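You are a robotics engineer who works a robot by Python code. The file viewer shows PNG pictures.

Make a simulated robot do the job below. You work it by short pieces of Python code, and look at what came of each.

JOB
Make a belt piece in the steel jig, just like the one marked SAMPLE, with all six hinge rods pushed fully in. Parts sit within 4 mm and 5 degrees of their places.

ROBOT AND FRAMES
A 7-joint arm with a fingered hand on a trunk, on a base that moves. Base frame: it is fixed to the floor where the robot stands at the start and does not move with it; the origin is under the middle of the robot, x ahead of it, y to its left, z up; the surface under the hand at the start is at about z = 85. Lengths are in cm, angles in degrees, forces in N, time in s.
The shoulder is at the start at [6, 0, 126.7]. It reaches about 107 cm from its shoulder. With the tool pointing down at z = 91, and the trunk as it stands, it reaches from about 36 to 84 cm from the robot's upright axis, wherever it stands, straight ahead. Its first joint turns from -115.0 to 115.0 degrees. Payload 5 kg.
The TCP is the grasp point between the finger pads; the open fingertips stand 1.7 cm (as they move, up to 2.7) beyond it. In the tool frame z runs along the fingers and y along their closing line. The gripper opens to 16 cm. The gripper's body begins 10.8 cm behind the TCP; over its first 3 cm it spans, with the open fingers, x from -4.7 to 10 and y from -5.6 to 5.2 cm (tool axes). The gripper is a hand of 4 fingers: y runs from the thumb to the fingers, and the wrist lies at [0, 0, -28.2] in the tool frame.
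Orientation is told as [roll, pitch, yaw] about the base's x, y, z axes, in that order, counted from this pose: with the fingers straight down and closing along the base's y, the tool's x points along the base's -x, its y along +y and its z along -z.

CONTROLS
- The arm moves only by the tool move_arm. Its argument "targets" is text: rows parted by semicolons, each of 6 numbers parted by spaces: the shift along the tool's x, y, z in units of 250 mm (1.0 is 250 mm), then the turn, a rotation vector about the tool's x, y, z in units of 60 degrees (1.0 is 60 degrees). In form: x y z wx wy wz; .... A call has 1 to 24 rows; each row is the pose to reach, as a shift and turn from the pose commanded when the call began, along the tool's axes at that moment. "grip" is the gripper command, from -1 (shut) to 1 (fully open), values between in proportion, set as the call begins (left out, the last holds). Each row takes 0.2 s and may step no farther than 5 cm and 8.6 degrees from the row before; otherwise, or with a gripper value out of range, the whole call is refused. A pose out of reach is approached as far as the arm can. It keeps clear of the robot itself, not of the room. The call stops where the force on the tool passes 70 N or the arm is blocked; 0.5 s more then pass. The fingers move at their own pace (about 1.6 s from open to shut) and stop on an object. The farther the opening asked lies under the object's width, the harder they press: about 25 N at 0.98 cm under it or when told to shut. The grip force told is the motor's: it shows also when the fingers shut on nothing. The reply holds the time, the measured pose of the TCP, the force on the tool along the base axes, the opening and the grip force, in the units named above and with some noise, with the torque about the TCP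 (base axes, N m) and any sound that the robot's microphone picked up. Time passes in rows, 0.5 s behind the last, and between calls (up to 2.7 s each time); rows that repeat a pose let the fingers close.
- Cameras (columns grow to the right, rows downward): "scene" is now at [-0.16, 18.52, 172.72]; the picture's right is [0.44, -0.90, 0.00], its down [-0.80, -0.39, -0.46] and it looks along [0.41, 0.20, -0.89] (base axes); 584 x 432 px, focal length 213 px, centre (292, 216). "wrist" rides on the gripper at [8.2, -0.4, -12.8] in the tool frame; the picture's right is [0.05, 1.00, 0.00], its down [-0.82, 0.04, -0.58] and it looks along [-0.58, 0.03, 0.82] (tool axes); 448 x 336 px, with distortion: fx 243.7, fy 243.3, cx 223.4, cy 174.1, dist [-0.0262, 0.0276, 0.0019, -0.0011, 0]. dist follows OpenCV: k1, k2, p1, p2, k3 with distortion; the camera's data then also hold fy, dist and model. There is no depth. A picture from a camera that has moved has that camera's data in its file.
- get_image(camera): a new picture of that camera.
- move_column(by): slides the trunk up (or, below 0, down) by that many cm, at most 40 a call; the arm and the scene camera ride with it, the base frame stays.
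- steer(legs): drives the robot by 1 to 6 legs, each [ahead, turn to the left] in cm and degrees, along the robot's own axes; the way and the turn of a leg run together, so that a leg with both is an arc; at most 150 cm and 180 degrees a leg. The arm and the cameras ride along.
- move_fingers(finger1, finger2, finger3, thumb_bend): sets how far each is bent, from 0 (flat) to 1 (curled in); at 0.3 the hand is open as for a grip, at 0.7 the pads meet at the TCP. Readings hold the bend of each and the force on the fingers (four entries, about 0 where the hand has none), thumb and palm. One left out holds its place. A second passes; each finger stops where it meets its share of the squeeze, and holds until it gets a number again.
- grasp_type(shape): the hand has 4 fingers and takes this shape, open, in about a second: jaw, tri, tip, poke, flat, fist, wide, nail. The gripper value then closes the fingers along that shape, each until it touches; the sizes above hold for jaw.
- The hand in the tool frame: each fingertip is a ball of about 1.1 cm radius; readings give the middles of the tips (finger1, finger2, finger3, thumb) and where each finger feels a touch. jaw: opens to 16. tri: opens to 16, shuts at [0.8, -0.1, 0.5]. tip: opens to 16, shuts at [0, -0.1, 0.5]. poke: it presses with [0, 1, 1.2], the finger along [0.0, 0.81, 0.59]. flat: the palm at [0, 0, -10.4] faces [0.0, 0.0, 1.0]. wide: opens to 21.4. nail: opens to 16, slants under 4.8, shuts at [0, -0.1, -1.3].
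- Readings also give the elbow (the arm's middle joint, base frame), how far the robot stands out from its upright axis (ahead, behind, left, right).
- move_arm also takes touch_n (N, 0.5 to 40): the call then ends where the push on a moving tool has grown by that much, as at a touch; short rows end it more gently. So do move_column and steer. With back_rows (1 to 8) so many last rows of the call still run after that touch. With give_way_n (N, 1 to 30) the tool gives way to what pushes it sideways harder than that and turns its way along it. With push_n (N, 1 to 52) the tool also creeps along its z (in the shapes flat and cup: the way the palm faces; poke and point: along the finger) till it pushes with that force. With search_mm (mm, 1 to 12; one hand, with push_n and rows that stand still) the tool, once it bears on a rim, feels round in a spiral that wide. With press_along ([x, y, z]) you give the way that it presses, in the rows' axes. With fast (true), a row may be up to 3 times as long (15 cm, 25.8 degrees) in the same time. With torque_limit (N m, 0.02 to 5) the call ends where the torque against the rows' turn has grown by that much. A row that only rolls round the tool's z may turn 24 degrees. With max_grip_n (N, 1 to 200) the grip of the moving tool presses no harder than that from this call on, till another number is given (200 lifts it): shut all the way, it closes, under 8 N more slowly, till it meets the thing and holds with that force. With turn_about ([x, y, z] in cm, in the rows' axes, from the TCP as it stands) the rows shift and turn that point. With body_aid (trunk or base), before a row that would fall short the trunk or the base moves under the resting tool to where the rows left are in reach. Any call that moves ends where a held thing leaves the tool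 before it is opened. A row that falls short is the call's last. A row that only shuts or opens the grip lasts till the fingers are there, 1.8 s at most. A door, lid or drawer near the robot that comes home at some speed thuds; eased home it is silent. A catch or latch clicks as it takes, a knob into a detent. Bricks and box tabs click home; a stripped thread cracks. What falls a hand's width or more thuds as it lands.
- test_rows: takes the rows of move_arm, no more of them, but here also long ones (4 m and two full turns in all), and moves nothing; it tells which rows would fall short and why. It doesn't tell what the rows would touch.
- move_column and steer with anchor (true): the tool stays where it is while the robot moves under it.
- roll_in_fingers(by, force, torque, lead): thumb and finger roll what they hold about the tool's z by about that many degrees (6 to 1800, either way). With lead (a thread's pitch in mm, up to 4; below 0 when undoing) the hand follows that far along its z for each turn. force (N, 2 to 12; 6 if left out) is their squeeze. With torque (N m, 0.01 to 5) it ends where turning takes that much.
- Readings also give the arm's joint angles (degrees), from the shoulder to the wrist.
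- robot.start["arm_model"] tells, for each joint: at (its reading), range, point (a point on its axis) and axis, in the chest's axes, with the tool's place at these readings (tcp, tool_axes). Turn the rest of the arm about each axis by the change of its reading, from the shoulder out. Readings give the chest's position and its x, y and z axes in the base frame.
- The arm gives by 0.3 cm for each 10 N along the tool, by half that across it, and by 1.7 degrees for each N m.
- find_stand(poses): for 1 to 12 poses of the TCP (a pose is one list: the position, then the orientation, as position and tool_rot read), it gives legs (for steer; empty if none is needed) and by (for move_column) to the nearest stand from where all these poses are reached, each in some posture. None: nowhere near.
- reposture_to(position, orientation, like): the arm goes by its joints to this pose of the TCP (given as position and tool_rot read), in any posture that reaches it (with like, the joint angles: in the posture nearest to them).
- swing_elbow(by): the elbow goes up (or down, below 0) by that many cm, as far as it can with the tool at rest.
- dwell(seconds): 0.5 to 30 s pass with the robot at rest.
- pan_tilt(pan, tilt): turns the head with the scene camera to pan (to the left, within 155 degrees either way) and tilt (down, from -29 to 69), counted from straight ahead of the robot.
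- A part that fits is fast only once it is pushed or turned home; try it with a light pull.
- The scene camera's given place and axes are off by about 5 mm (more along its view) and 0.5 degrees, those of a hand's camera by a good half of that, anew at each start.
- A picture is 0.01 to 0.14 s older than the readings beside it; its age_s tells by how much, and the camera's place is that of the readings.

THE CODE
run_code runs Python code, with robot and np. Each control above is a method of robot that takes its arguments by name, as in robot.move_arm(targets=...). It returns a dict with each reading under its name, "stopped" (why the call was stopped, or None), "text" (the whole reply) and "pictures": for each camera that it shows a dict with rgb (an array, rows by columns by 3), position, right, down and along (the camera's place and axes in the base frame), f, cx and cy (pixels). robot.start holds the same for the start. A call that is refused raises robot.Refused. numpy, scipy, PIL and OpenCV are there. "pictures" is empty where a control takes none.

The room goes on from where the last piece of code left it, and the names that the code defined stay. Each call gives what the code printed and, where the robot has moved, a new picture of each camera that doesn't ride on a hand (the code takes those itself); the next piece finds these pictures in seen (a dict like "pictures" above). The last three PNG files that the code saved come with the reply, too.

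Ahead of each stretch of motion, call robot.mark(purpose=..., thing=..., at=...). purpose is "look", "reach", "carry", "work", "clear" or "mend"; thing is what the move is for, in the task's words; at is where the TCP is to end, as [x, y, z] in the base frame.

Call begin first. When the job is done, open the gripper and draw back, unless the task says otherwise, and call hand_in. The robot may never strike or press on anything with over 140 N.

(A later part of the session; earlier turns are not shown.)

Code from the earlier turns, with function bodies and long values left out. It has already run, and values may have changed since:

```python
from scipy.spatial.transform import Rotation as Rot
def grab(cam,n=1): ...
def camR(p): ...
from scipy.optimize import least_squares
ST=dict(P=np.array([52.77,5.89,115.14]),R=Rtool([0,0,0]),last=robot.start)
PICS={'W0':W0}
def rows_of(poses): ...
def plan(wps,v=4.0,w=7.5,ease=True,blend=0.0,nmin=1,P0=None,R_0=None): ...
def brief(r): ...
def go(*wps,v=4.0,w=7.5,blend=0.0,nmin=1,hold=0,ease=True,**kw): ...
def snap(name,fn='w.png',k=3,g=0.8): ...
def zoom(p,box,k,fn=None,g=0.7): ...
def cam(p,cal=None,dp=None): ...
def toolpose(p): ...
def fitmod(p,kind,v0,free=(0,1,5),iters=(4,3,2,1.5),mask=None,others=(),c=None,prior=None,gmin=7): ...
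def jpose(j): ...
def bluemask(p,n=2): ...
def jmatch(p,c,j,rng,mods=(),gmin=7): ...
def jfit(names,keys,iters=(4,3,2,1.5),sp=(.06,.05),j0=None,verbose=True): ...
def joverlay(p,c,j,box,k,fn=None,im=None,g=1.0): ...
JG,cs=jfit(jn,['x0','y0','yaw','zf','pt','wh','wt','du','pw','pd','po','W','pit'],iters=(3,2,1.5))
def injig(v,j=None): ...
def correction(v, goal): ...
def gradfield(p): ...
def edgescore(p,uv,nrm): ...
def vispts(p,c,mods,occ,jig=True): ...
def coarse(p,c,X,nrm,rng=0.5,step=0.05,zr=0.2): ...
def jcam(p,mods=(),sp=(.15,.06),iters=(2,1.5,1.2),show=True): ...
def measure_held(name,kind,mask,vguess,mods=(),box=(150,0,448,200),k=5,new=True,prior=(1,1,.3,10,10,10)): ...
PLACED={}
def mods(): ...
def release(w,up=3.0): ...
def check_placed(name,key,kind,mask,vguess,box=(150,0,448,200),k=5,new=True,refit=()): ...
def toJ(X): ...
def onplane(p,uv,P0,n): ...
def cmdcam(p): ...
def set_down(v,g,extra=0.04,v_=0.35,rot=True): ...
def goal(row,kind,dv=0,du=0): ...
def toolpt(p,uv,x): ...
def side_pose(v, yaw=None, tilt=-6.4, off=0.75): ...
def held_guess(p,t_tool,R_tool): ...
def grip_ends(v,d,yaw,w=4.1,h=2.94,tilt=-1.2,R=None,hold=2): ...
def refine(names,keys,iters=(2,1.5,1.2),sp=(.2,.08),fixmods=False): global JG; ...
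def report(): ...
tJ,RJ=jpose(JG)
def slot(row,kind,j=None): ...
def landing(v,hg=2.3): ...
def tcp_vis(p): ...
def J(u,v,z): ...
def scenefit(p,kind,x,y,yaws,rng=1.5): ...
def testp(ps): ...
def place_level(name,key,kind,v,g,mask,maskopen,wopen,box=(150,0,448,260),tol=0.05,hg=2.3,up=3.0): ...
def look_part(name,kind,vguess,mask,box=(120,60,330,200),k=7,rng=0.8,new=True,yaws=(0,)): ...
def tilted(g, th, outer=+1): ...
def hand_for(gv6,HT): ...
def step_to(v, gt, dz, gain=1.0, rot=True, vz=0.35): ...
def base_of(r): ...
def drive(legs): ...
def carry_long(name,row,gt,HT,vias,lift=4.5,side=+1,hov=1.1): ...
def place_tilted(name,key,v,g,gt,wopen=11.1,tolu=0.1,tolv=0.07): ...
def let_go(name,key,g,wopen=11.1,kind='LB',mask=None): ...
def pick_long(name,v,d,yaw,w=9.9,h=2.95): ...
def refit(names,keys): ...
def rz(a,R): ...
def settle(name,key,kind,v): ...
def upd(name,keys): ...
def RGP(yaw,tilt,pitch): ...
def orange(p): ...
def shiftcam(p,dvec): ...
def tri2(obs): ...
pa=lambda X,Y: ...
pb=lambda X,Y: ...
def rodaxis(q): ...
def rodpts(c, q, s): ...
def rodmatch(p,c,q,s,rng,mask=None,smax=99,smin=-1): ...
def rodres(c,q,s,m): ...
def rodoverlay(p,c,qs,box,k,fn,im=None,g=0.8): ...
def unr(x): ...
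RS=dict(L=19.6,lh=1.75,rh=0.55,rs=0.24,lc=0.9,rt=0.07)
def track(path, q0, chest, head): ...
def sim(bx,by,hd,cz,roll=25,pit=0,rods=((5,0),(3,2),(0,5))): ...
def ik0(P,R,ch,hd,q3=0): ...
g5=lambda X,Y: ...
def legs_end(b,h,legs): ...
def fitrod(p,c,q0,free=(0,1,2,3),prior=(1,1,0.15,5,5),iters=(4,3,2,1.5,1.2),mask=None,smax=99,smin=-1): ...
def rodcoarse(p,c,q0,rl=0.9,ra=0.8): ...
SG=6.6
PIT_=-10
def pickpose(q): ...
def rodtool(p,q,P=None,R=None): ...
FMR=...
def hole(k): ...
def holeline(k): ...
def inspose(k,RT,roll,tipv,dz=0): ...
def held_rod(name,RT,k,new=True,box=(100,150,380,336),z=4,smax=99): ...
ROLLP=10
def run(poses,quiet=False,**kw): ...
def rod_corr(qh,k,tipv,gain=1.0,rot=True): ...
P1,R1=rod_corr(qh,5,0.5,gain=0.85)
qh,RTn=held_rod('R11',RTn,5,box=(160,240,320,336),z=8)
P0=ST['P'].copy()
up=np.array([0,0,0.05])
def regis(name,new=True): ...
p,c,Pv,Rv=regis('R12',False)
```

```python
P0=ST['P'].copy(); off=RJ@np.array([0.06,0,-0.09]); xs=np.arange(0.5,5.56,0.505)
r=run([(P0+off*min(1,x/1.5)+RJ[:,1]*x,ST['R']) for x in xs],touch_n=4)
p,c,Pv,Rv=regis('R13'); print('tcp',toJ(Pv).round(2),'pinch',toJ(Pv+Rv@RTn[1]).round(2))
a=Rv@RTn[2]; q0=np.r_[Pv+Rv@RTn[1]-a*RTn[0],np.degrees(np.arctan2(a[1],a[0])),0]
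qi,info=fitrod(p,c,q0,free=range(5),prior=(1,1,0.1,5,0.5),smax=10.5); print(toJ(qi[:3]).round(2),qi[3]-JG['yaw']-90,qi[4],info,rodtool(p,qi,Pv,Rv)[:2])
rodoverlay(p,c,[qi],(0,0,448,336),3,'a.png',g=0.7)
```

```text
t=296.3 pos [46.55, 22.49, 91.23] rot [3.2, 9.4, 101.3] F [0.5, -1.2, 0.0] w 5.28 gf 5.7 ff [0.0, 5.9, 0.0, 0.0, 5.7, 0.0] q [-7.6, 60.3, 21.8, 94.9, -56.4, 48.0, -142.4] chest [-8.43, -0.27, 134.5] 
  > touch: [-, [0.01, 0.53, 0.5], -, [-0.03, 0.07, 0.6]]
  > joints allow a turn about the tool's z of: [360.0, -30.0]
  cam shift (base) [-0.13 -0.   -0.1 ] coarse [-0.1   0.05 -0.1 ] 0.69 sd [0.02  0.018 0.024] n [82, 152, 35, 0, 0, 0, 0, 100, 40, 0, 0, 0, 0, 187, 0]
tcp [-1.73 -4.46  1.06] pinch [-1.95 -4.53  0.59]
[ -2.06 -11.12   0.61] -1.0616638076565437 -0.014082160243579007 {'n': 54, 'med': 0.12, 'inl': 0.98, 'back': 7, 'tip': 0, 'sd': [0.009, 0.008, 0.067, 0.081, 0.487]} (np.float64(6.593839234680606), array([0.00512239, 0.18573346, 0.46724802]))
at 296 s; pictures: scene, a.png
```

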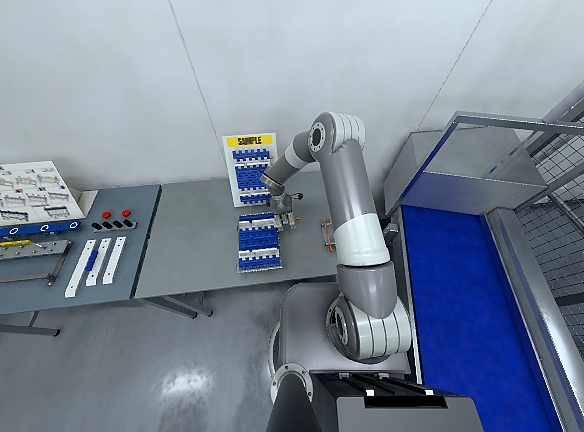

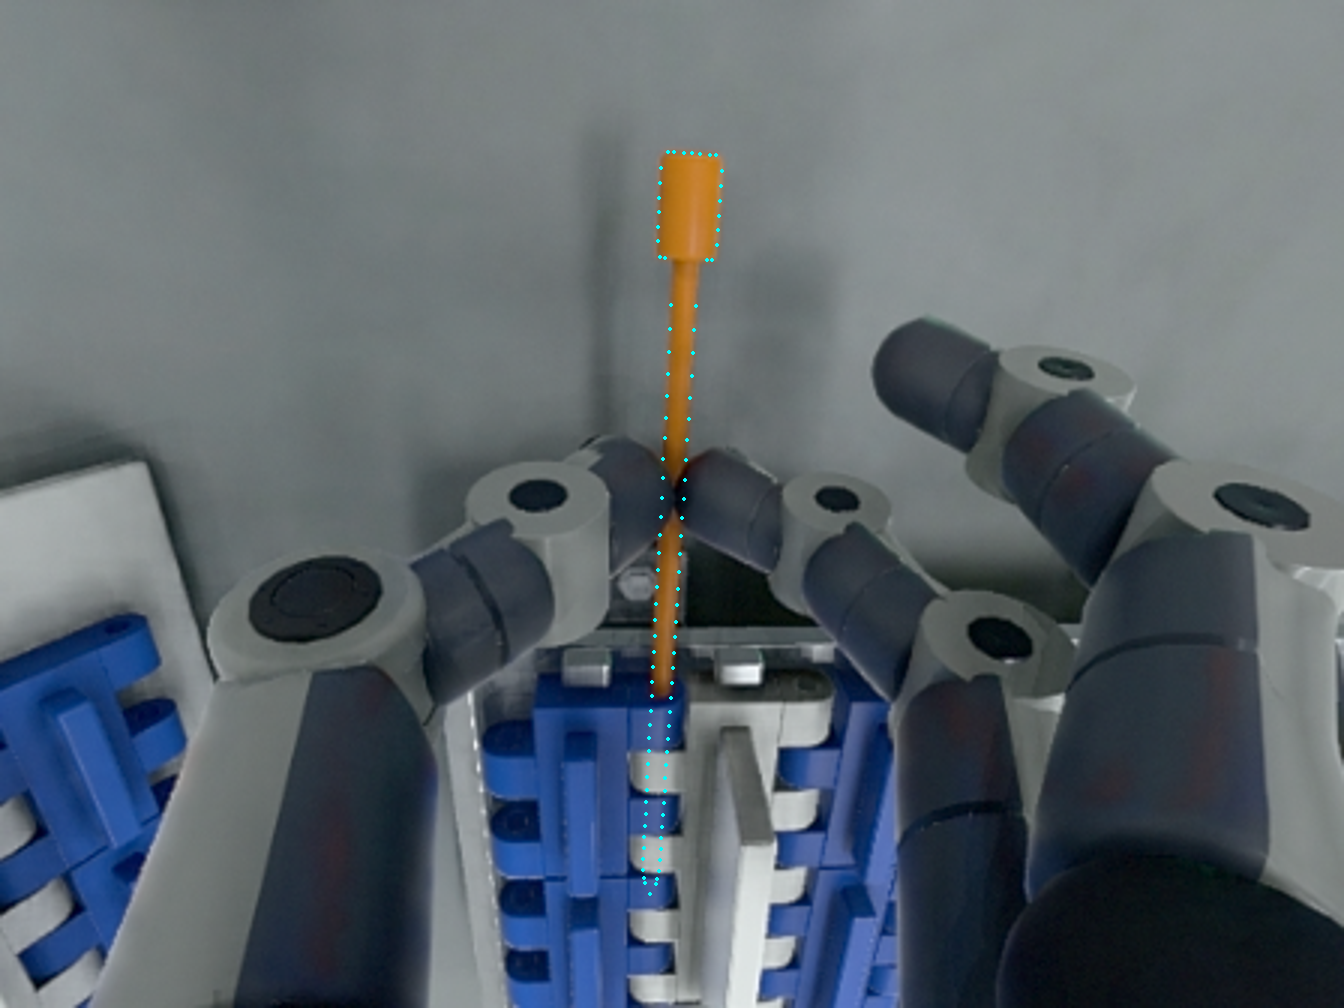

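```python
F3=np.array([-3.04,5.15,0.66])
def pushpose(k,vc,Pv,Rv,du=0.0,z=0.6):
    # commanded TCP that puts the middle of finger3's ball at this place
    want=J(holeline(k)[:3,0].mean()+du,vc,z); return ST['P']+want-(Pv+Rv@F3)
vb=toJ(qi[:3])[1]; Ps=pushpose(5,vb-1.7,Pv,Rv,du=-0.1); P0=ST['P'].copy(); print(toJ(P0),toJ(Ps))
ps=[(P0+[0,0,0.5],ST['R'])]+plan([(P0+RJ@np.array([0,-0.6,2.5]),None),(Ps+RJ@np.array([-0.6,1.5,2.7]),None),(Ps+RJ@np.array([0,-0.4,1.6]),None),(Ps,None)],v=2.4,blend=0.35,P0=P0+[0,0,0.5],R_0=ST['R'])
for P,_ in ps: print(toJ(P+ST['R']@F3).round(1),end=' ')
tx=robot.test_rows(targets=rows_of(ps+[(Ps+RJ[:,1]*11.3,ST['R'])]))['text']; print(tx.split('\n')[0])
if tx.startswith('every'):
    robot.mark(purpose='reach',thing='head of the first hinge rod',at=Ps.round(1).tolist())
    r=robot.move_fingers(finger2=0.679,thumb_bend=0.679); ST['last']=r; print(r['finger forces'])
    r=run(ps); p=snap('R14','w.png')
```

```text
[-1.45023885 -4.56661716  1.24082582] [  3.57678294 -15.92134249   1.63539024]
[-6.6 -1.6  0.9] [-6.6 -1.9  2. ] [-6.  -3.6  3. ] [-4.9 -5.7  3.1] [-3.9 -7.9  3.2] [ -2.9 -10.    3.4] [ -2.  -12.1   3.1] [ -1.6 -13.1   1.5] [ -1.6 -13.    0.8] every row is in reach
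[0.0, 0.0, 0.1, 0.0, 0.1, 0.0]
t=299.8 pos [53.85, 12.18, 91.6] rot [3.2, 9.4, 101.4] F [0.5, -0.2, 0.0] w 6.14 gf 0.1 ff [0.0, 0.1, 0.1, 0.0, 0.1, 0.1] q [3.0, 62.0, 21.0, 88.8, -56.0, 50.2, -157.2] chest [-8.43, -0.29, 134.5] 
  > joints allow a turn about the tool's z of: [360.0, -20.0]
at 300 s; pictures: scene, w.png
```

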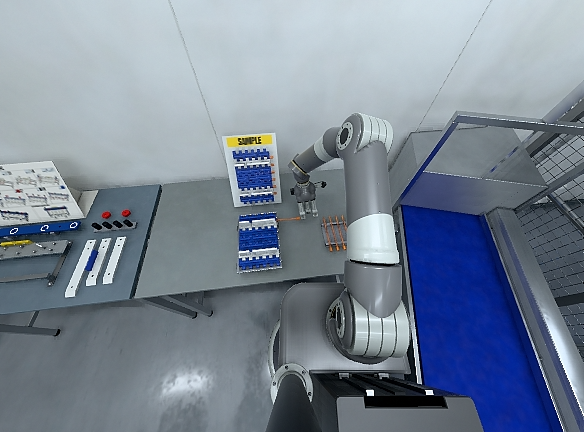

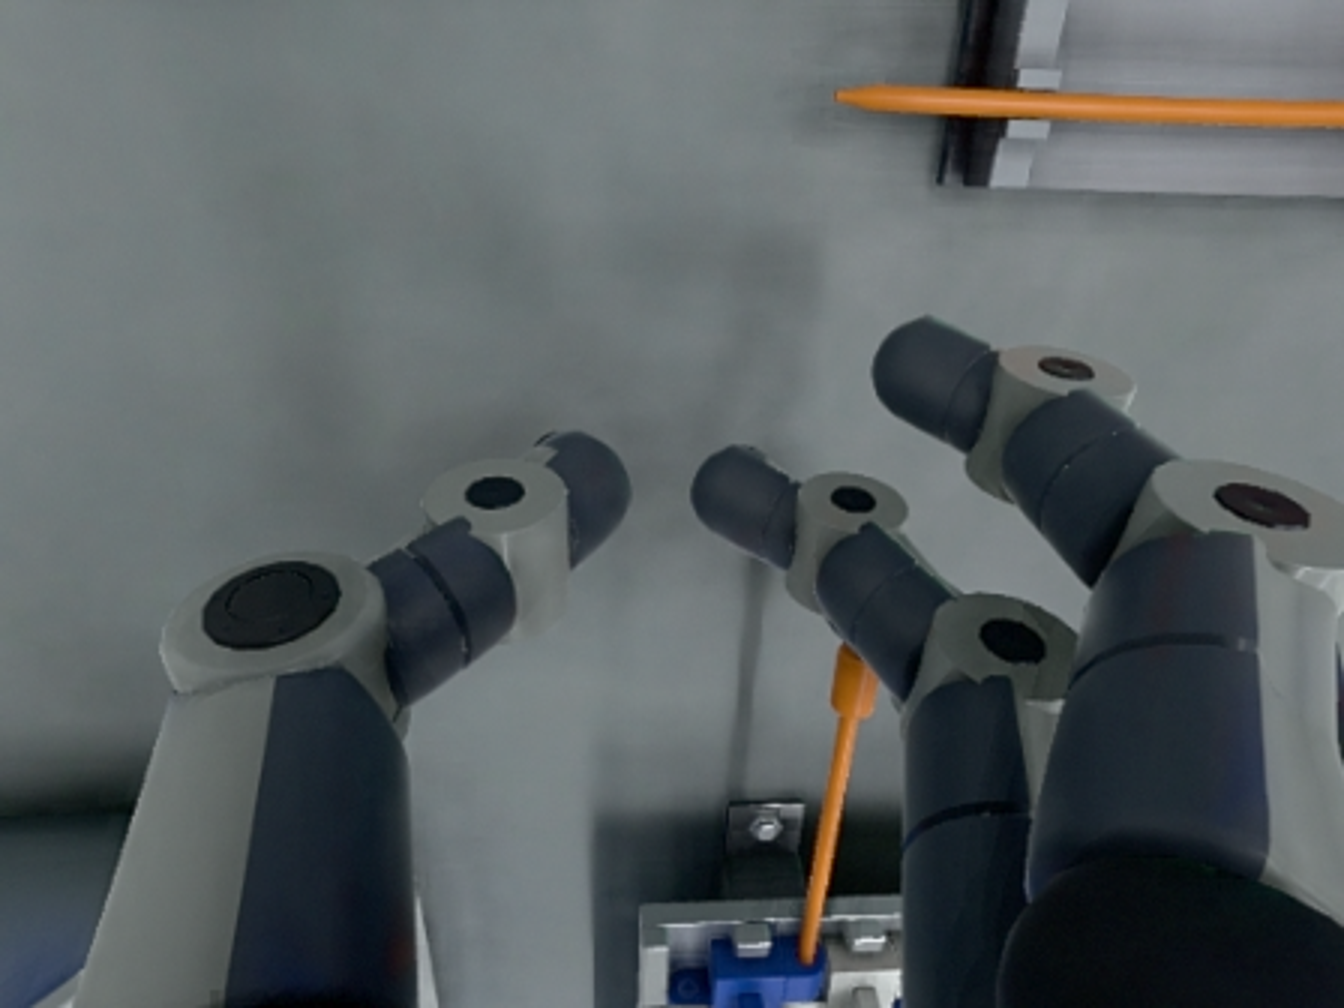

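```python
def stuck_rod(name,k,q0,new=False):
    p,c,Pv,Rv=regis(name,new); h=J(holeline(k)[:2,0].mean(),hole(k)[1]+0.7,0.66); q=np.array(q0,float); qi=q.copy()
    for rng in (4,3,2,1.5):
        m=rodmatch(p,c,q,RS,rng,FMR,smax=-toJ(q[:3])[1]+0.3)
        def f(x):
            B,a=rodaxis(x); r=rodres(c,x,RS,m)/0.4; dd=(h-B)-a*((h-B)@a)
            return np.r_[np.sign(r)*np.sqrt(np.log1p(r*r)),dd/0.06,(x-qi)/[.5,.15,.3,3,1.5]]
        q=least_squares(f,q,max_nfev=15).x
    f3=toJ(Pv+Rv@F3); print('head back',toJ(q[:3]).round(2),'yaw %.2f pitch %.2f n %d'%(q[3]-JG['yaw']-90,q[4],len(m[0])),'finger3',f3.round(2))
    rodoverlay(p,c,[q],(200,170,340,336),6,'a.png',g=0.7); return q,f3
qs_,f3=stuck_rod('R14',5,qi)
```

```text
cam shift (base) [-0.06  0.37 -0.21] coarse [ 0.05  0.05 -0.  ] 0.67 sd [0.04  0.058 0.082] n [57, 42, 0, 0, 0, 0, 0, 0, 0, 0, 0, 0, 0, 15, 0]
head back [ -1.81 -11.26   0.49] yaw -0.01 pitch 0.85 n 45 finger3 [ -1.73 -12.76   0.53]
at 300 s; pictures: a.png
```

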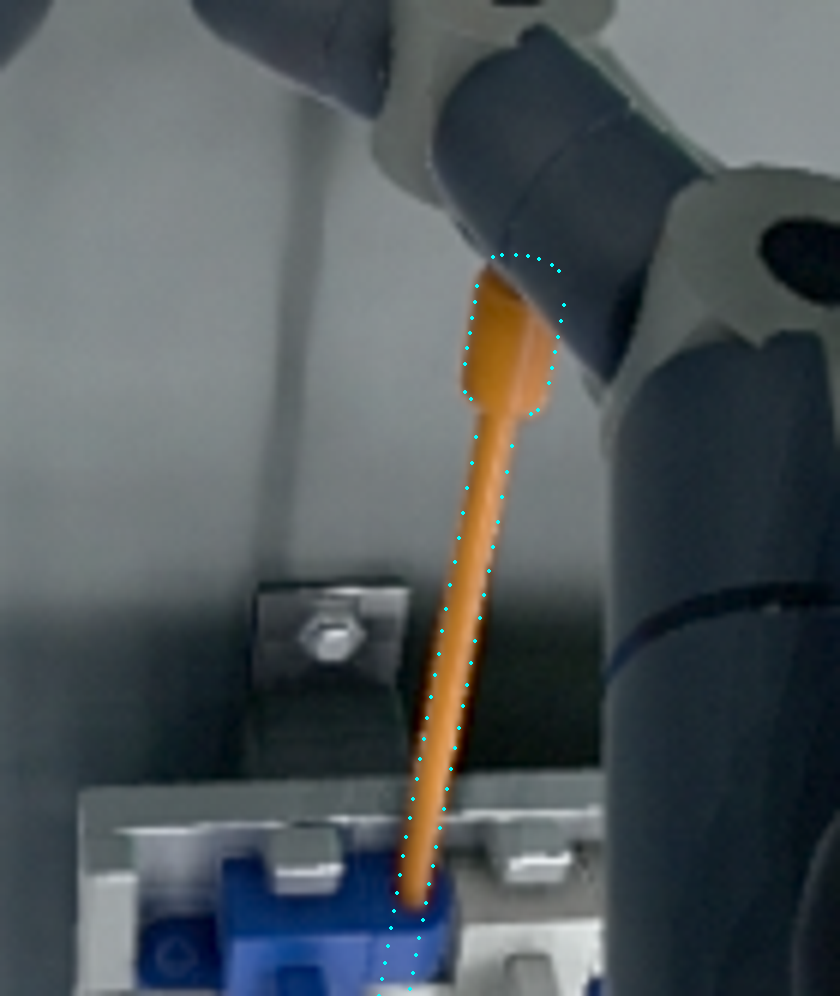

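```python
P0=ST['P'].copy(); T=10.4; xs=np.linspace(T/21,T,21)
robot.mark(purpose='work',thing='push the first hinge rod fully in',at=(P0+RJ[:,1]*11).round(1).tolist())
r=run([(P0+RJ@np.array([-0.03*x/T,x,0.1*x/T]),ST['R']) for x in xs],touch_n=6); print(r['fingertips'])
p,c,Pv,Rv=regis('R15'); print('finger3',toJ(Pv+Rv@F3).round(2)); zoom(p,(0,0,448,336),3,'a.png',g=0.7)
```

```text
t=304.4 pos [51.7, 22.35, 91.66] rot [3.3, 9.4, 101.3] F [-0.8, 0.6, -0.1] w 6.14 gf 0.0 ff [0.0, 0.0, 0.0, 0.0, 0.1, 0.0] q [-6.5, 63.8, 22.3, 84.9, -55.4, 54.2, -151.1] chest [-8.42, -0.27, 134.5] 
  > joints allow a turn about the tool's z of: [360.0, -20.0]
[[3.03, 5.11, 0.62], [0.02, 1.73, 0.56], [-2.98, 4.99, 0.59], [0.02, -1.88, 0.43]]
  cam shift (base) [-0.05  0.01 -0.2 ] coarse [ 0.   0.  -0.1] 0.7 sd [0.028 0.023 0.039] n [76, 122, 0, 0, 0, 0, 0, 99, 0, 0, 0, 0, 0, 42, 0]
finger3 [-1.87 -2.52  0.61]
at 304 s; pictures: scene, a.png
```

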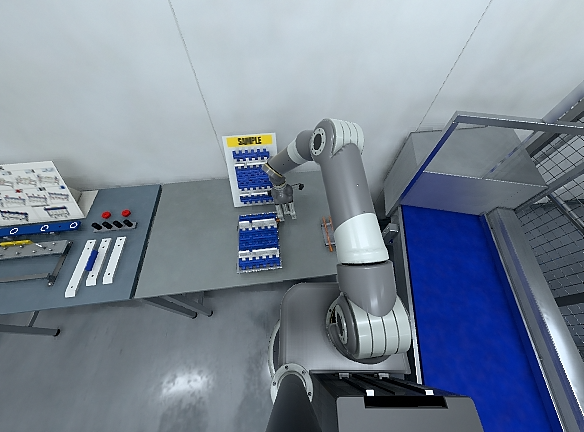

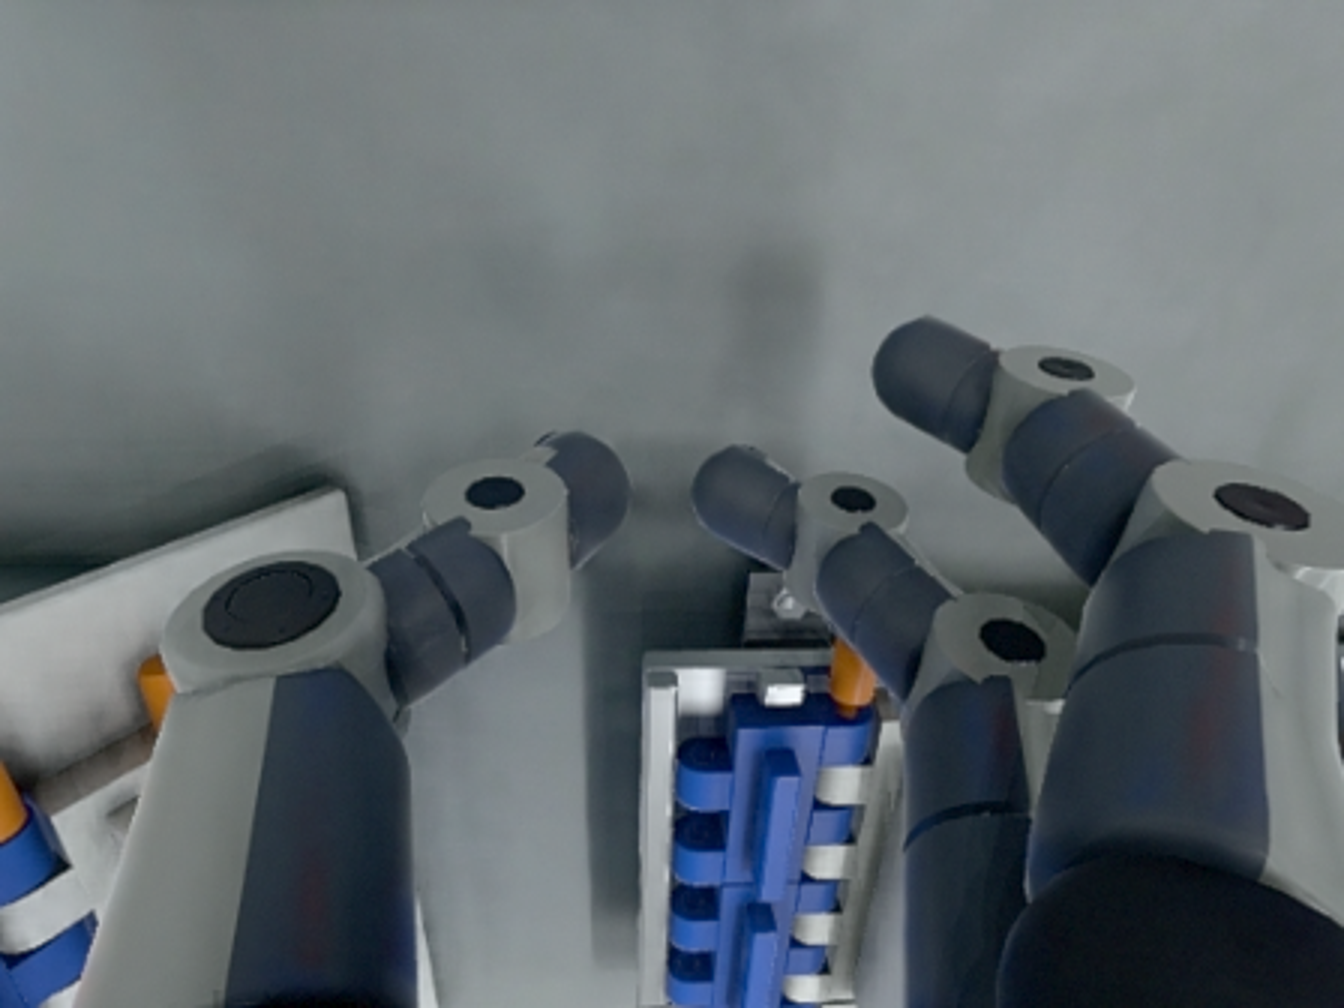

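```python
P0=ST['P'].copy(); xs=np.arange(0.2,1.21,0.125)
r=run([(P0+RJ@np.array([0.05*min(1,x*2),x,0.03]),ST['R']) for x in xs],touch_n=7); print(r['fingertips']); print('moved',(RJ.T@(np.array(r['position'])-P0)).round(2))
p,c,Pv,Rv=regis('R16'); print('finger3',toJ(Pv+Rv@np.array(r['fingertips'][2])).round(2)); zoom(p,(200,190,320,300),9,'a.png',g=0.7)
s=grab('scene',3); zoom(s,(220,195,320,285),10,'b.png',g=0.8)
```

```text
t=306.6 pos [51.55, 23.37, 91.87] rot [3.2, 9.4, 101.6] F [0.5, -5.0, 1.0] w 6.14 gf 3.0 ff [0.0, 0.1, 5.1, 0.0, 0.0, 0.0] q [-7.6, 64.1, 22.4, 84.1, -55.5, 55.0, -151.1] chest [-8.42, -0.34, 134.5] 
  > touch: [-, -, [-3.9, 5.28, 0.33], -]
  > joints allow a turn about the tool's z of: [360.0, -20.0]
[[3.03, 5.11, 0.62], [0.02, 1.73, 0.56], [-2.98, 5.1, 0.58], [0.02, -1.88, 0.43]]
moved [-0.01  1.    0.08]
  cam shift (base) [-0.1  -0.11 -0.13] coarse [-0.1  0.  -0.1] 0.68 sd [0.028 0.023 0.046] n [55, 113, 0, 0, 0, 0, 0, 107, 0, 0, 0, 5, 0, 47, 0]
finger3 [-1.72 -1.88  0.82]
at 307 s; pictures: scene, a.png, b.png
```

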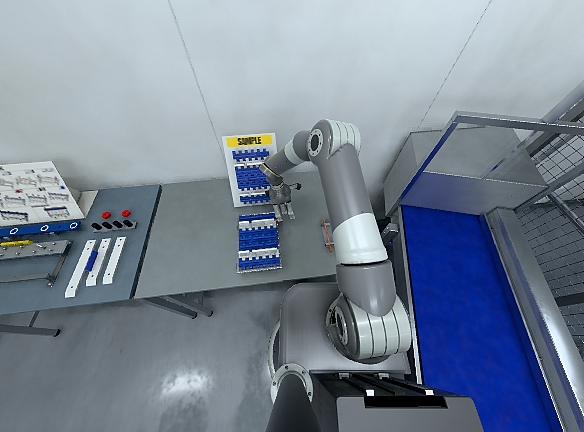

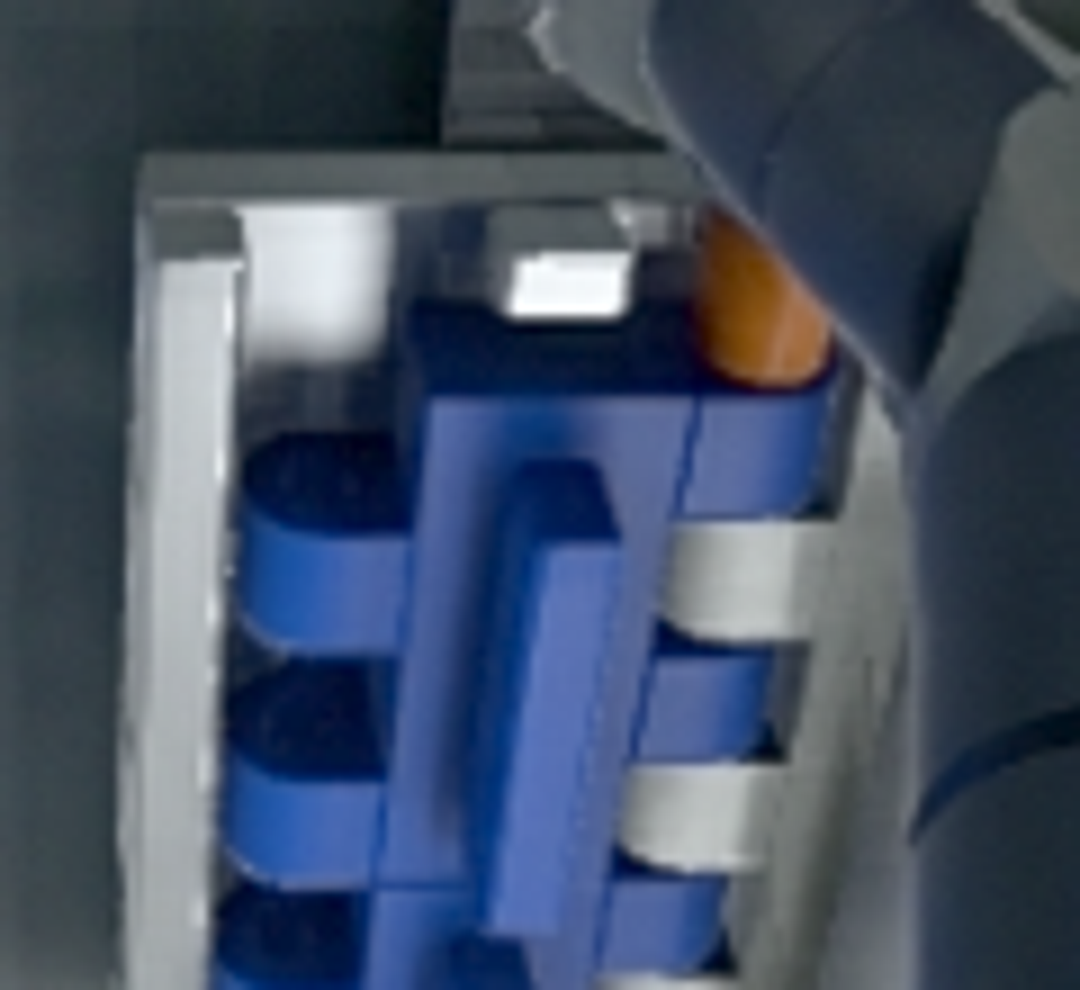

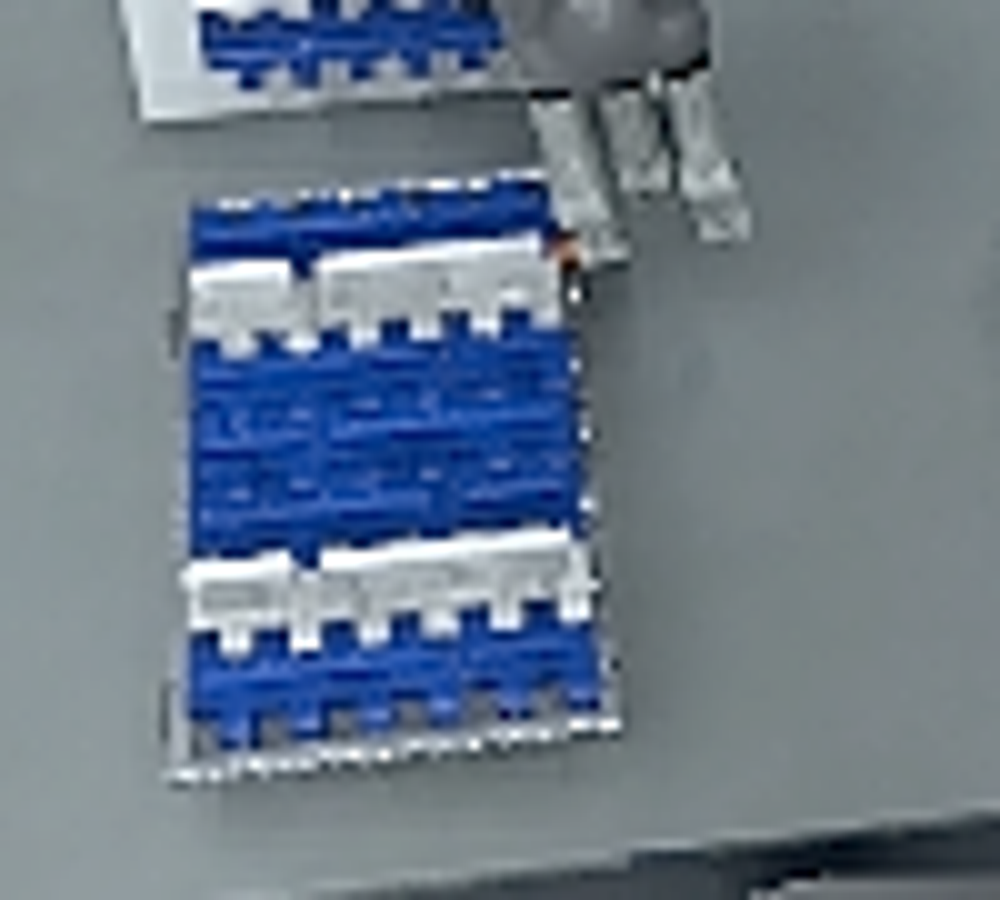

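```python
P0=ST['P'].copy()
r=run([(P0+RJ@np.array([0,x,-0.06]),ST['R']) for x in (0.2,0.4,0.55)]); print(r['fingertips'])
p,c,Pv,Rv=regis('R17'); print('finger3',toJ(Pv+Rv@np.array(r['fingertips'][2])).round(2)); zoom(p,(200,190,320,300),9,'a.png',g=0.7)
```

```text
t=307.4 pos [51.72, 23.55, 91.63] rot [3.3, 9.5, 102.3] F [2.4, -12.4, 1.9] w 6.14 gf 6.5 ff [0.0, 0.0, 12.9, 0.0, 0.1, 0.0] q [-7.9, 64.3, 22.3, 83.6, -55.7, 55.3, -151.6] chest [-8.36, -0.54, 134.66] 
  > touch: [-, -, [-3.83, 5.41, 0.26], -]
  > joints allow a turn about the tool's z of: [360.0, -20.0]
[[3.03, 5.11, 0.62], [0.02, 1.73, 0.56], [-3.06, 5.18, 0.61], [0.02, -1.88, 0.43]]
  cam shift (base) [-0.05 -0.15 -0.08] coarse [-0.1   0.05 -0.2 ] 0.66 sd [0.028 0.023 0.046] n [42, 117, 0, 0, 0, 0, 0, 112, 0, 0, 0, 5, 0, 46, 0]
finger3 [-1.71 -1.78  0.79]
at 307 s; pictures: scene, a.png
```

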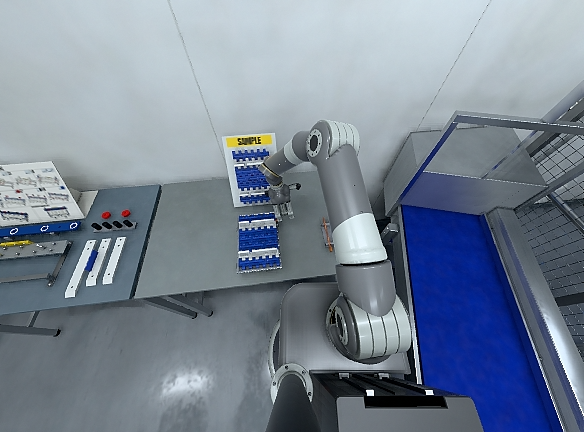

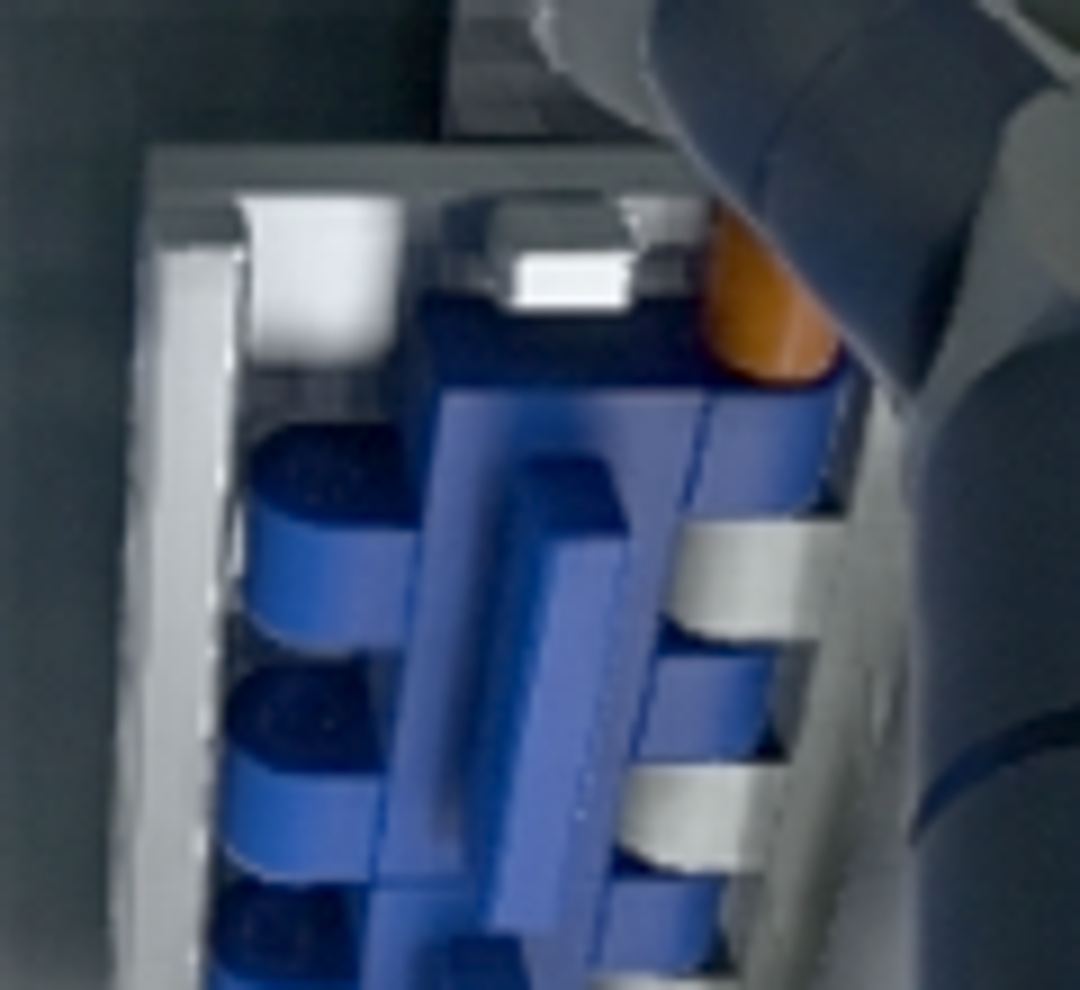

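```python
YG=0.15; ZG=0.62
def pickpose(q):
    B,a=rodaxis(q); R=RGP(q[3],-ROLLP,PIT_); return B+a*SG-R@np.array([0,YG,ZG]),R
RODS=[np.r_[J(-19.9,-23.92-3.305*i,-2.68),JG['yaw']+0.2,0] for i in range(6)]
def goto_rod(i,name,label):
    Pg,Rg=pickpose(RODS[i]); Ph=Pg-Rg[:,2]*2.6; P0=ST['P'].copy()
    ps=[(P0-RJ[:,1]*0.7,ST['R'])]
    ps+=plan([(P0+RJ@np.array([0,-3.5,0.6]),None),(Ph+RJ@np.array([0.6,3.0,2.2]),rz(8,Rg)),(Ph-Rg[:,2]*1.0,Rg),(Ph,Rg)],v=3.4,w=7.8,blend=0.6,P0=ps[0][0],R_0=ST['R'])
    tx=robot.test_rows(targets=rows_of(ps))['text']; print(len(ps),tx.split('\n')[0])
    low=min(toJ(P+R@np.array(t))[2] for P,R in ps for t in ([3,5.1,.6],[-3,5.1,.6],[0,1.7,.6],[0,-1.9,.4])); print('lowest fingertip middle',round(low,2))
    if not tx.startswith('every'): return None
    robot.mark(purpose='reach',thing=label,at=Pg.round(1).tolist())
    r=run(ps); p=snap(name,None); c=cam(p)
    q,info=fitrod(p,c,rodcoarse(p,c,RODS[i],0.7,0.6)); print(toJ(q[:3]).round(2),q[3:].round(2),info,rodtool(p,q))
    rodoverlay(p,c,[q],(100,20,380,320),3,'a.png'); return q
def go_in(q,prev,name):
    p=PICS[prev]; Pg,Rg=pickpose(q); tg=ST['P']+Pg-toolpose(p)[0]
    r=go((tg-Rg[:,2]*1.5,Rg),(tg,Rg),v=0.7,w=4); print(r['fingertips'])
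    p=snap(name,None); c=cam(p)
    q,info=fitrod(p,c,rodcoarse(p,c,q,0.4,0.4),prior=(1,1,0.3,5,5)); s_,X_,a_=rodtool(p,q); print(toJ(q[:3]).round(2),q[3:].round(2),info,'s %.2f'%s_,X_.round(2),a_.round(3))
    rodoverlay(p,c,[q],(100,20,380,320),3,'a.png'); return q,X_
q=goto_rod(4,'R18','second hinge rod')
if q is not None and abs(toJ(q[:3])[1]-toJ(RODS[4][:3])[1])<0.5: q,X_=go_in(q,'R18','R19')
```

```text
15 every row is in reach
lowest fingertip middle -0.3
t=310.9 pos [42.28, -12.55, 90.43] rot [10.3, 10.0, 13.8] F [0.5, 0.0, 0.2] w 6.14 gf 0.1 ff [0.1, 0.0, 0.0, 0.0, 0.0, 0.1] q [34.5, 57.9, 14.9, 101.0, -27.4, 43.4, -120.5] chest [-8.31, -0.48, 134.71] 
  > joints allow a turn about the tool's z of: [360.0, -70.0]
[-19.89 -37.16  -2.76] [11.89  0.  ] {'n': 100, 'med': 0.14, 'inl': 0.99, 'back': 7, 'tip': 5, 'sd': [0.009, 0.011, 0.047, 0.038]} (np.float64(6.991246776774171), array([-0.49070538,  0.10526899,  3.25504247]), array([-0.98452281, -0.0034881 , -0.17522178]))
t=312.5 pos [41.83, -12.09, 87.92] rot [10.1, 9.9, 13.5] F [0.6, -0.4, 0.7] w 6.11 gf 0.4 ff [0.1, 0.0, 0.0, 0.0, 0.7, 0.1] q [33.8, 60.9, 14.3, 100.2, -27.3, 40.7, -118.8] chest [-8.33, -0.46, 134.71] 
  > touch: [-, -, -, [-0.78, -2.22, 1.88]]
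  > joints allow a turn about the tool's z of: [360.0, -70.0]
[[3.03, 5.11, 0.62], [0.02, 1.73, 0.56], [-3.04, 5.14, 0.61], [0.02, -1.88, 0.43]]
[-19.87 -37.08  -2.64] [11.86  0.  ] {'n': 100, 'med': 0.16, 'inl': 1.0, 'back': 7, 'tip': 5, 'sd': [0.008, 0.009, 0.036, 0.034]} s 6.68 [-0.01  0.07  0.57] [-0.985  0.003 -0.174]
at 312 s; pictures: scene, a.png
```

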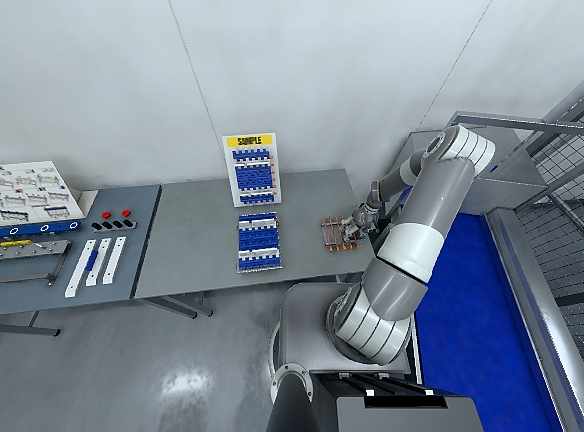

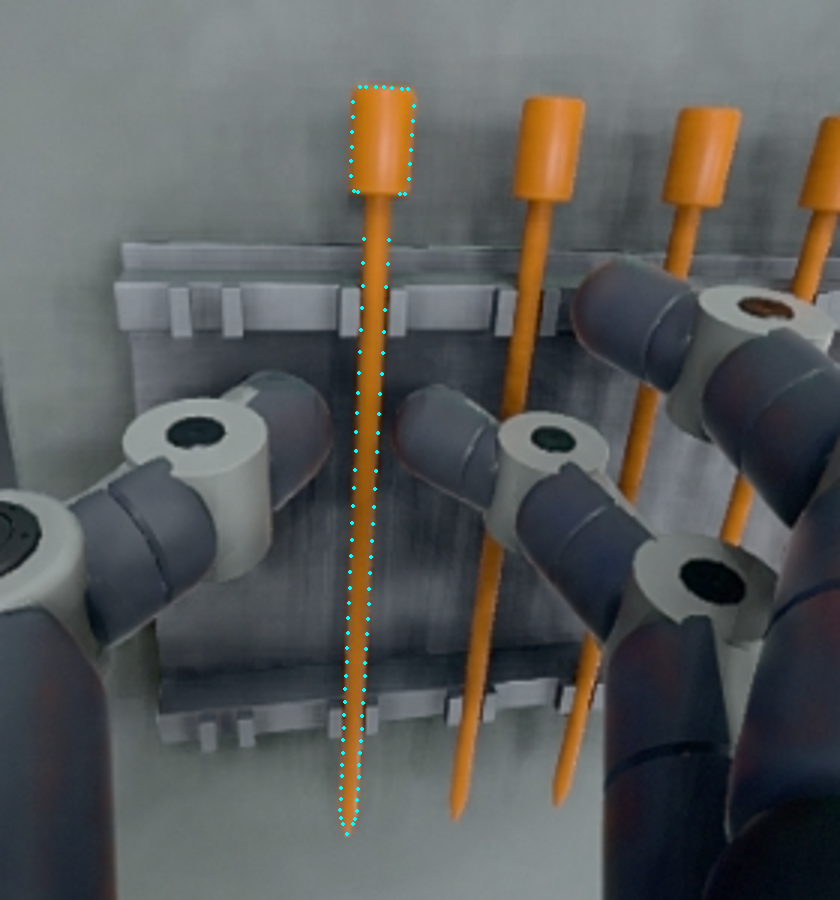

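```python
def pinch(q,X_,name):
    tb=0.711+(X_[1]-0.19)/20*0.9
    r=robot.move_fingers(finger2=0.742,thumb_bend=float(tb)); ST['last']=r; brief(r); print(r['fingertips'])
    p=snap(name,None); c=cam(p); q3,info=fitrod(p,c,q,prior=(1,1,0.2,5,1)); RT=rodtool(p,q3); print('s %.2f'%RT[0],RT[1].round(2),RT[2].round(3))
    rodoverlay(p,c,[q3],(100,20,380,320),3,'b.png')
    ff=r['finger forces']; return RT,(ff[1]>3.5 and ff[4]>3.5 and abs(ff[1]-ff[4])<2.6)
def carry_rod(k,RT,roll,name,label):
    RT=(RT[0],np.array([0,RT[1][1]+0.03,0.51]),np.array([-0.9875,0.011,-0.157])); RT=(RT[0],RT[1],RT[2]/np.linalg.norm(RT[2]))
    Pi,Ri=inspose(k,RT,roll,-0.35); Pi=Pi+RJ@np.array([0.08,0,0.14]); P0=ST['P'].copy()
    ps=[(P0+[0,0,z],ST['R']) for z in (0.1,0.35,0.75,1.4)]
    ps+=plan([(P0+[0,0,4.0],ST['R']),(Pi+RJ@np.array([-0.5,-4.5,1.6]),rz(-10,Ri)),(Pi+RJ@np.array([0,-1.5,0.2]),Ri),(Pi,Ri)],v=2.7,w=6.8,blend=0.7,P0=ps[-1][0],R_0=ST['R'])
    tx=robot.test_rows(targets=rows_of(ps[:23]+[(Pi+RJ[:,1]*9,Ri)]))['text']; print(len(ps),tx.split('\n')[0])
    if not tx.startswith('every'): return None
    robot.mark(purpose='carry',thing=label,at=Pi.round(1).tolist())
    r=run(ps)
    if r['stopped']: return None
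    return held_rod(name,RT,k,box=(160,240,320,336),z=7)
RT,ok=pinch(q,X_,'R20')
if ok: out=carry_rod(4,RT,5,'R21','second hinge rod to the hinge between rows 5 and 6')
```

```text
t=313.6 pos [41.81, -12.04, 87.91] rot [10.3, 10.1, 13.4] F [-0.8, 0.9, 0.0] w 5.54 gf 4.6 ff [0.0, 5.3, 0.1, 0.0, 4.0, 0.1] q [33.8, 60.9, 14.3, 100.3, -27.3, 40.6, -118.8] chest [-8.33, -0.45, 134.71] 
  > mean force: [-0.23, 0.97, 0.34]
  > touch: [-, [0.0, 0.33, 0.52], -, [0.04, -0.2, 0.61]]
[[3.03, 5.11, 0.62], [-0.02, 1.13, 0.38], [-3.04, 5.14, 0.61], [0.03, -1.27, 0.38]]
s 6.66 [-0.   -0.02  0.51] [-0.985  0.002 -0.174]
20 every row is in reach
t=318.0 pos [44.44, 12.99, 91.42] rot [5.1, 9.1, 101.6] F [-0.1, 0.2, -0.3] w 5.48 gf 5.3 ff [0.0, 4.8, 0.0, 0.0, 4.9, 0.0] q [0.8, 56.3, 19.9, 104.7, -57.0, 42.1, -144.9] chest [-8.33, -0.45, 134.73] 
  > touch: [-, [-0.02, 0.23, 0.51], -, [0.02, -0.18, 0.63]]
  > joints allow a turn about the tool's z of: [360.0, -30.0]
  cam shift (base) [ 0.02  0.11 -0.09] coarse [ 0.05  0.   -0.  ] 0.65 sd [0.036 0.037 0.045] n [93, 27, 75, 0, 0, 0, 0, 0, 0, 0, 46, 0, 0, 46, 0]
 rod {'n': 98, 'med': 0.14, 'inl': 0.96, 'back': 7, 'tip': 5, 'sd': [0.012, 0.007, 0.1, 0.046, 0.313]} 
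  tip [-5.42 -0.39  0.72] hole u -5.56 yaw -0.90 pitch 0.20 in tool s 6.66 [0.01 0.02 0.45] [-9.868e-01  4.000e-04 -1.622e-01] tcp [ -5.56 -13.25   1.11]
at 318 s; pictures: scene, b.png, a.png
```

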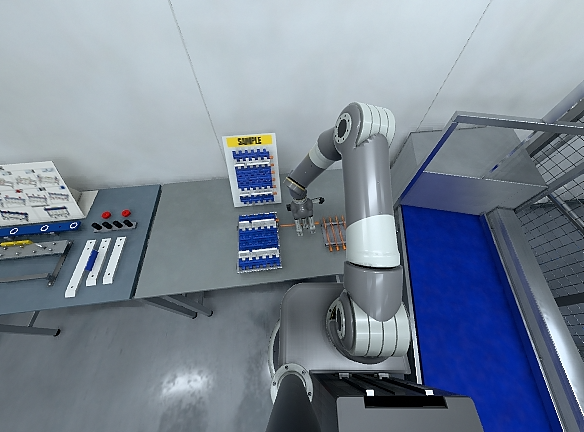

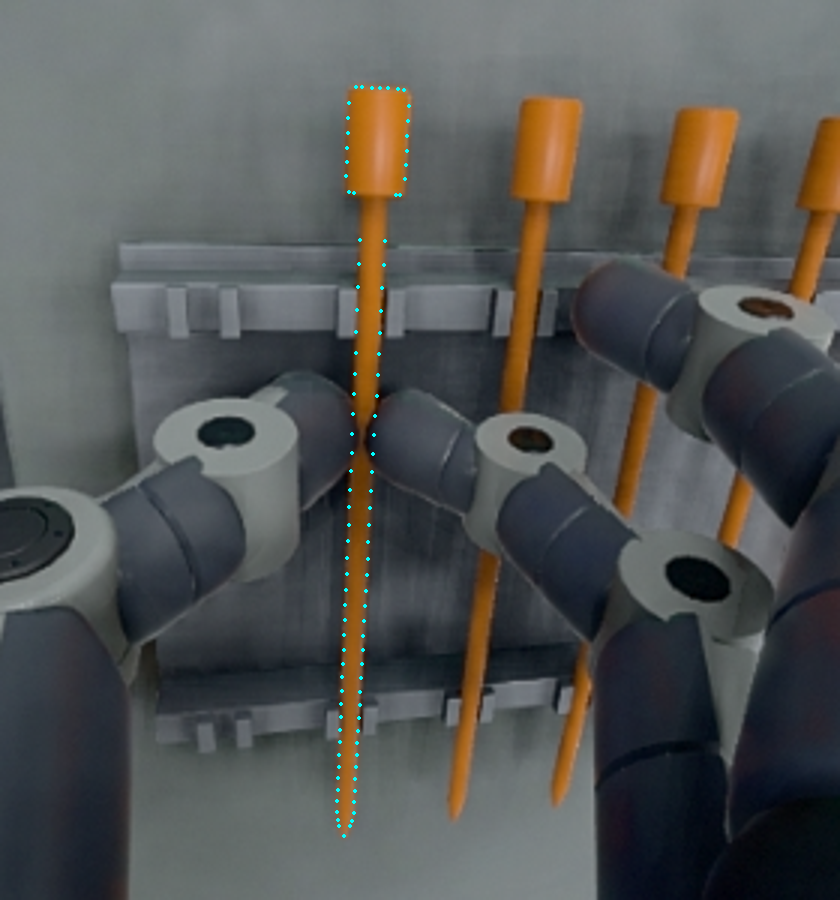

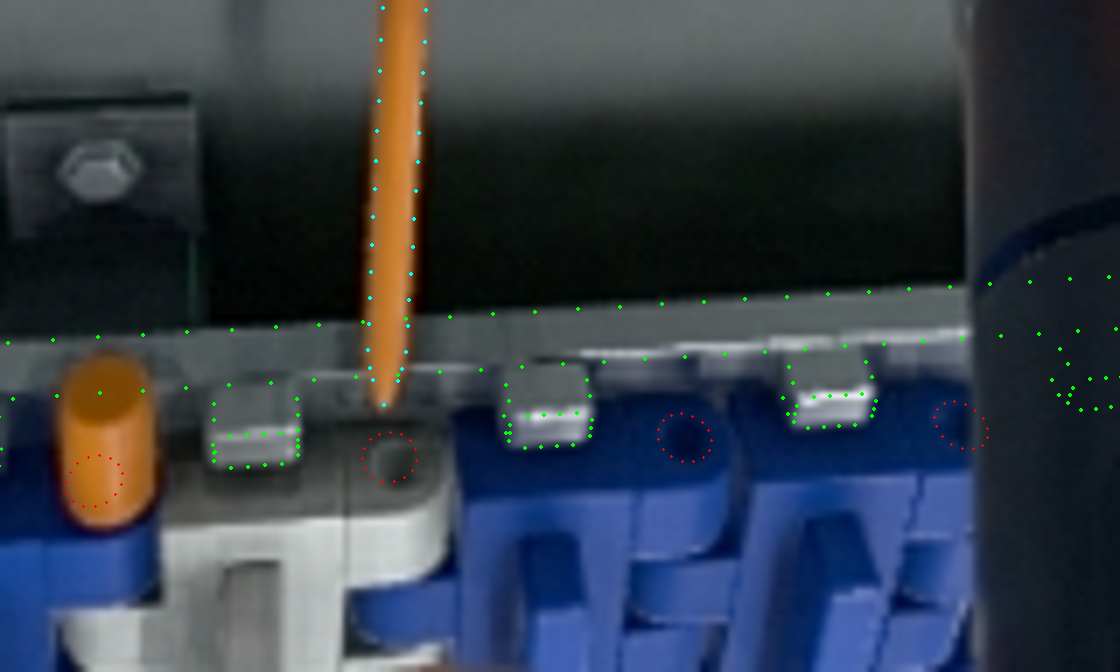

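```python
def reupd(names,keys):
    for it in range(2):
        for a in names:
            p=PICS[a]; p['c']=jcam(p,[kv for kk,kv in PLACED.items() if kk not in keys] if it==0 else list(PLACED.values()),sp=(.25,.08),show=False)
        for key in keys:
            ws=[];ns=[]
            for a in names:
                p=PICS[a]; w,info=fitmod(p,PLACED[key][0],PLACED[key][1],free=(0,1,5),c=p['c'],iters=(2,1.5,1.2),others=[kv for kk,kv in PLACED.items() if kk!=key],prior=(.15,.15,1)); ws.append(w); ns.append(info['n'] if info['n']>25 else 0)
            if sum(ns): PLACED[key]=(PLACED[key][0],np.average(ws,0,ns))
    for key in keys: print(key,(injig(PLACED[key][1])-injig(slot(key[0],PLACED[key][0])))[[0,1,5]].round(2))
reupd(['R16','R17','R21'],[(7,'S'),(7,'L'),(6,'L')])
qh,RTn=held_rod('R21',out[1],4,new=False,box=(160,240,320,336),z=7); print(holeline(4)[:,0].round(2))
```

```text
numpy/_core/fromnumeric.py:3860: RuntimeWarning: Mean of empty slice.
  return _methods._mean(a, axis=axis, dtype=dtype,
numpy/_core/_methods.py:144: RuntimeWarning: invalid value encountered in scalar divide
  ret = ret.dtype.type(ret / rcount)
(7, 'S') [0.13 0.18 0.  ]
(7, 'L') [ 0.07  0.06 -0.12]
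(6, 'L') [0.05 0.07 0.34]
  cam shift (base) [ 0.02  0.08 -0.04] coarse [ 0.05  0.   -0.  ] 0.68 sd [0.036 0.036 0.042] n [99, 29, 73, 0, 0, 0, 0, 0, 0, 0, 45, 0, 0, 57, 0]
 rod {'n': 98, 'med': 0.15, 'inl': 0.96, 'back': 7, 'tip': 5, 'sd': [0.012, 0.007, 0.099, 0.046, 0.312]} 
  tip [-5.41 -0.42  0.76] hole u -5.63 yaw -0.83 pitch 0.19 in tool s 6.66 [0.01 0.02 0.45] [-9.868e-01  4.000e-04 -1.622e-01] tcp [ -5.53 -13.28   1.16]
[-5.61 -5.65 -5.63 -5.67 -5.65 -5.62 -5.66 -5.61 -5.55 -5.61 -5.53 -5.6 ]
at 318 s; pictures: a.png
```

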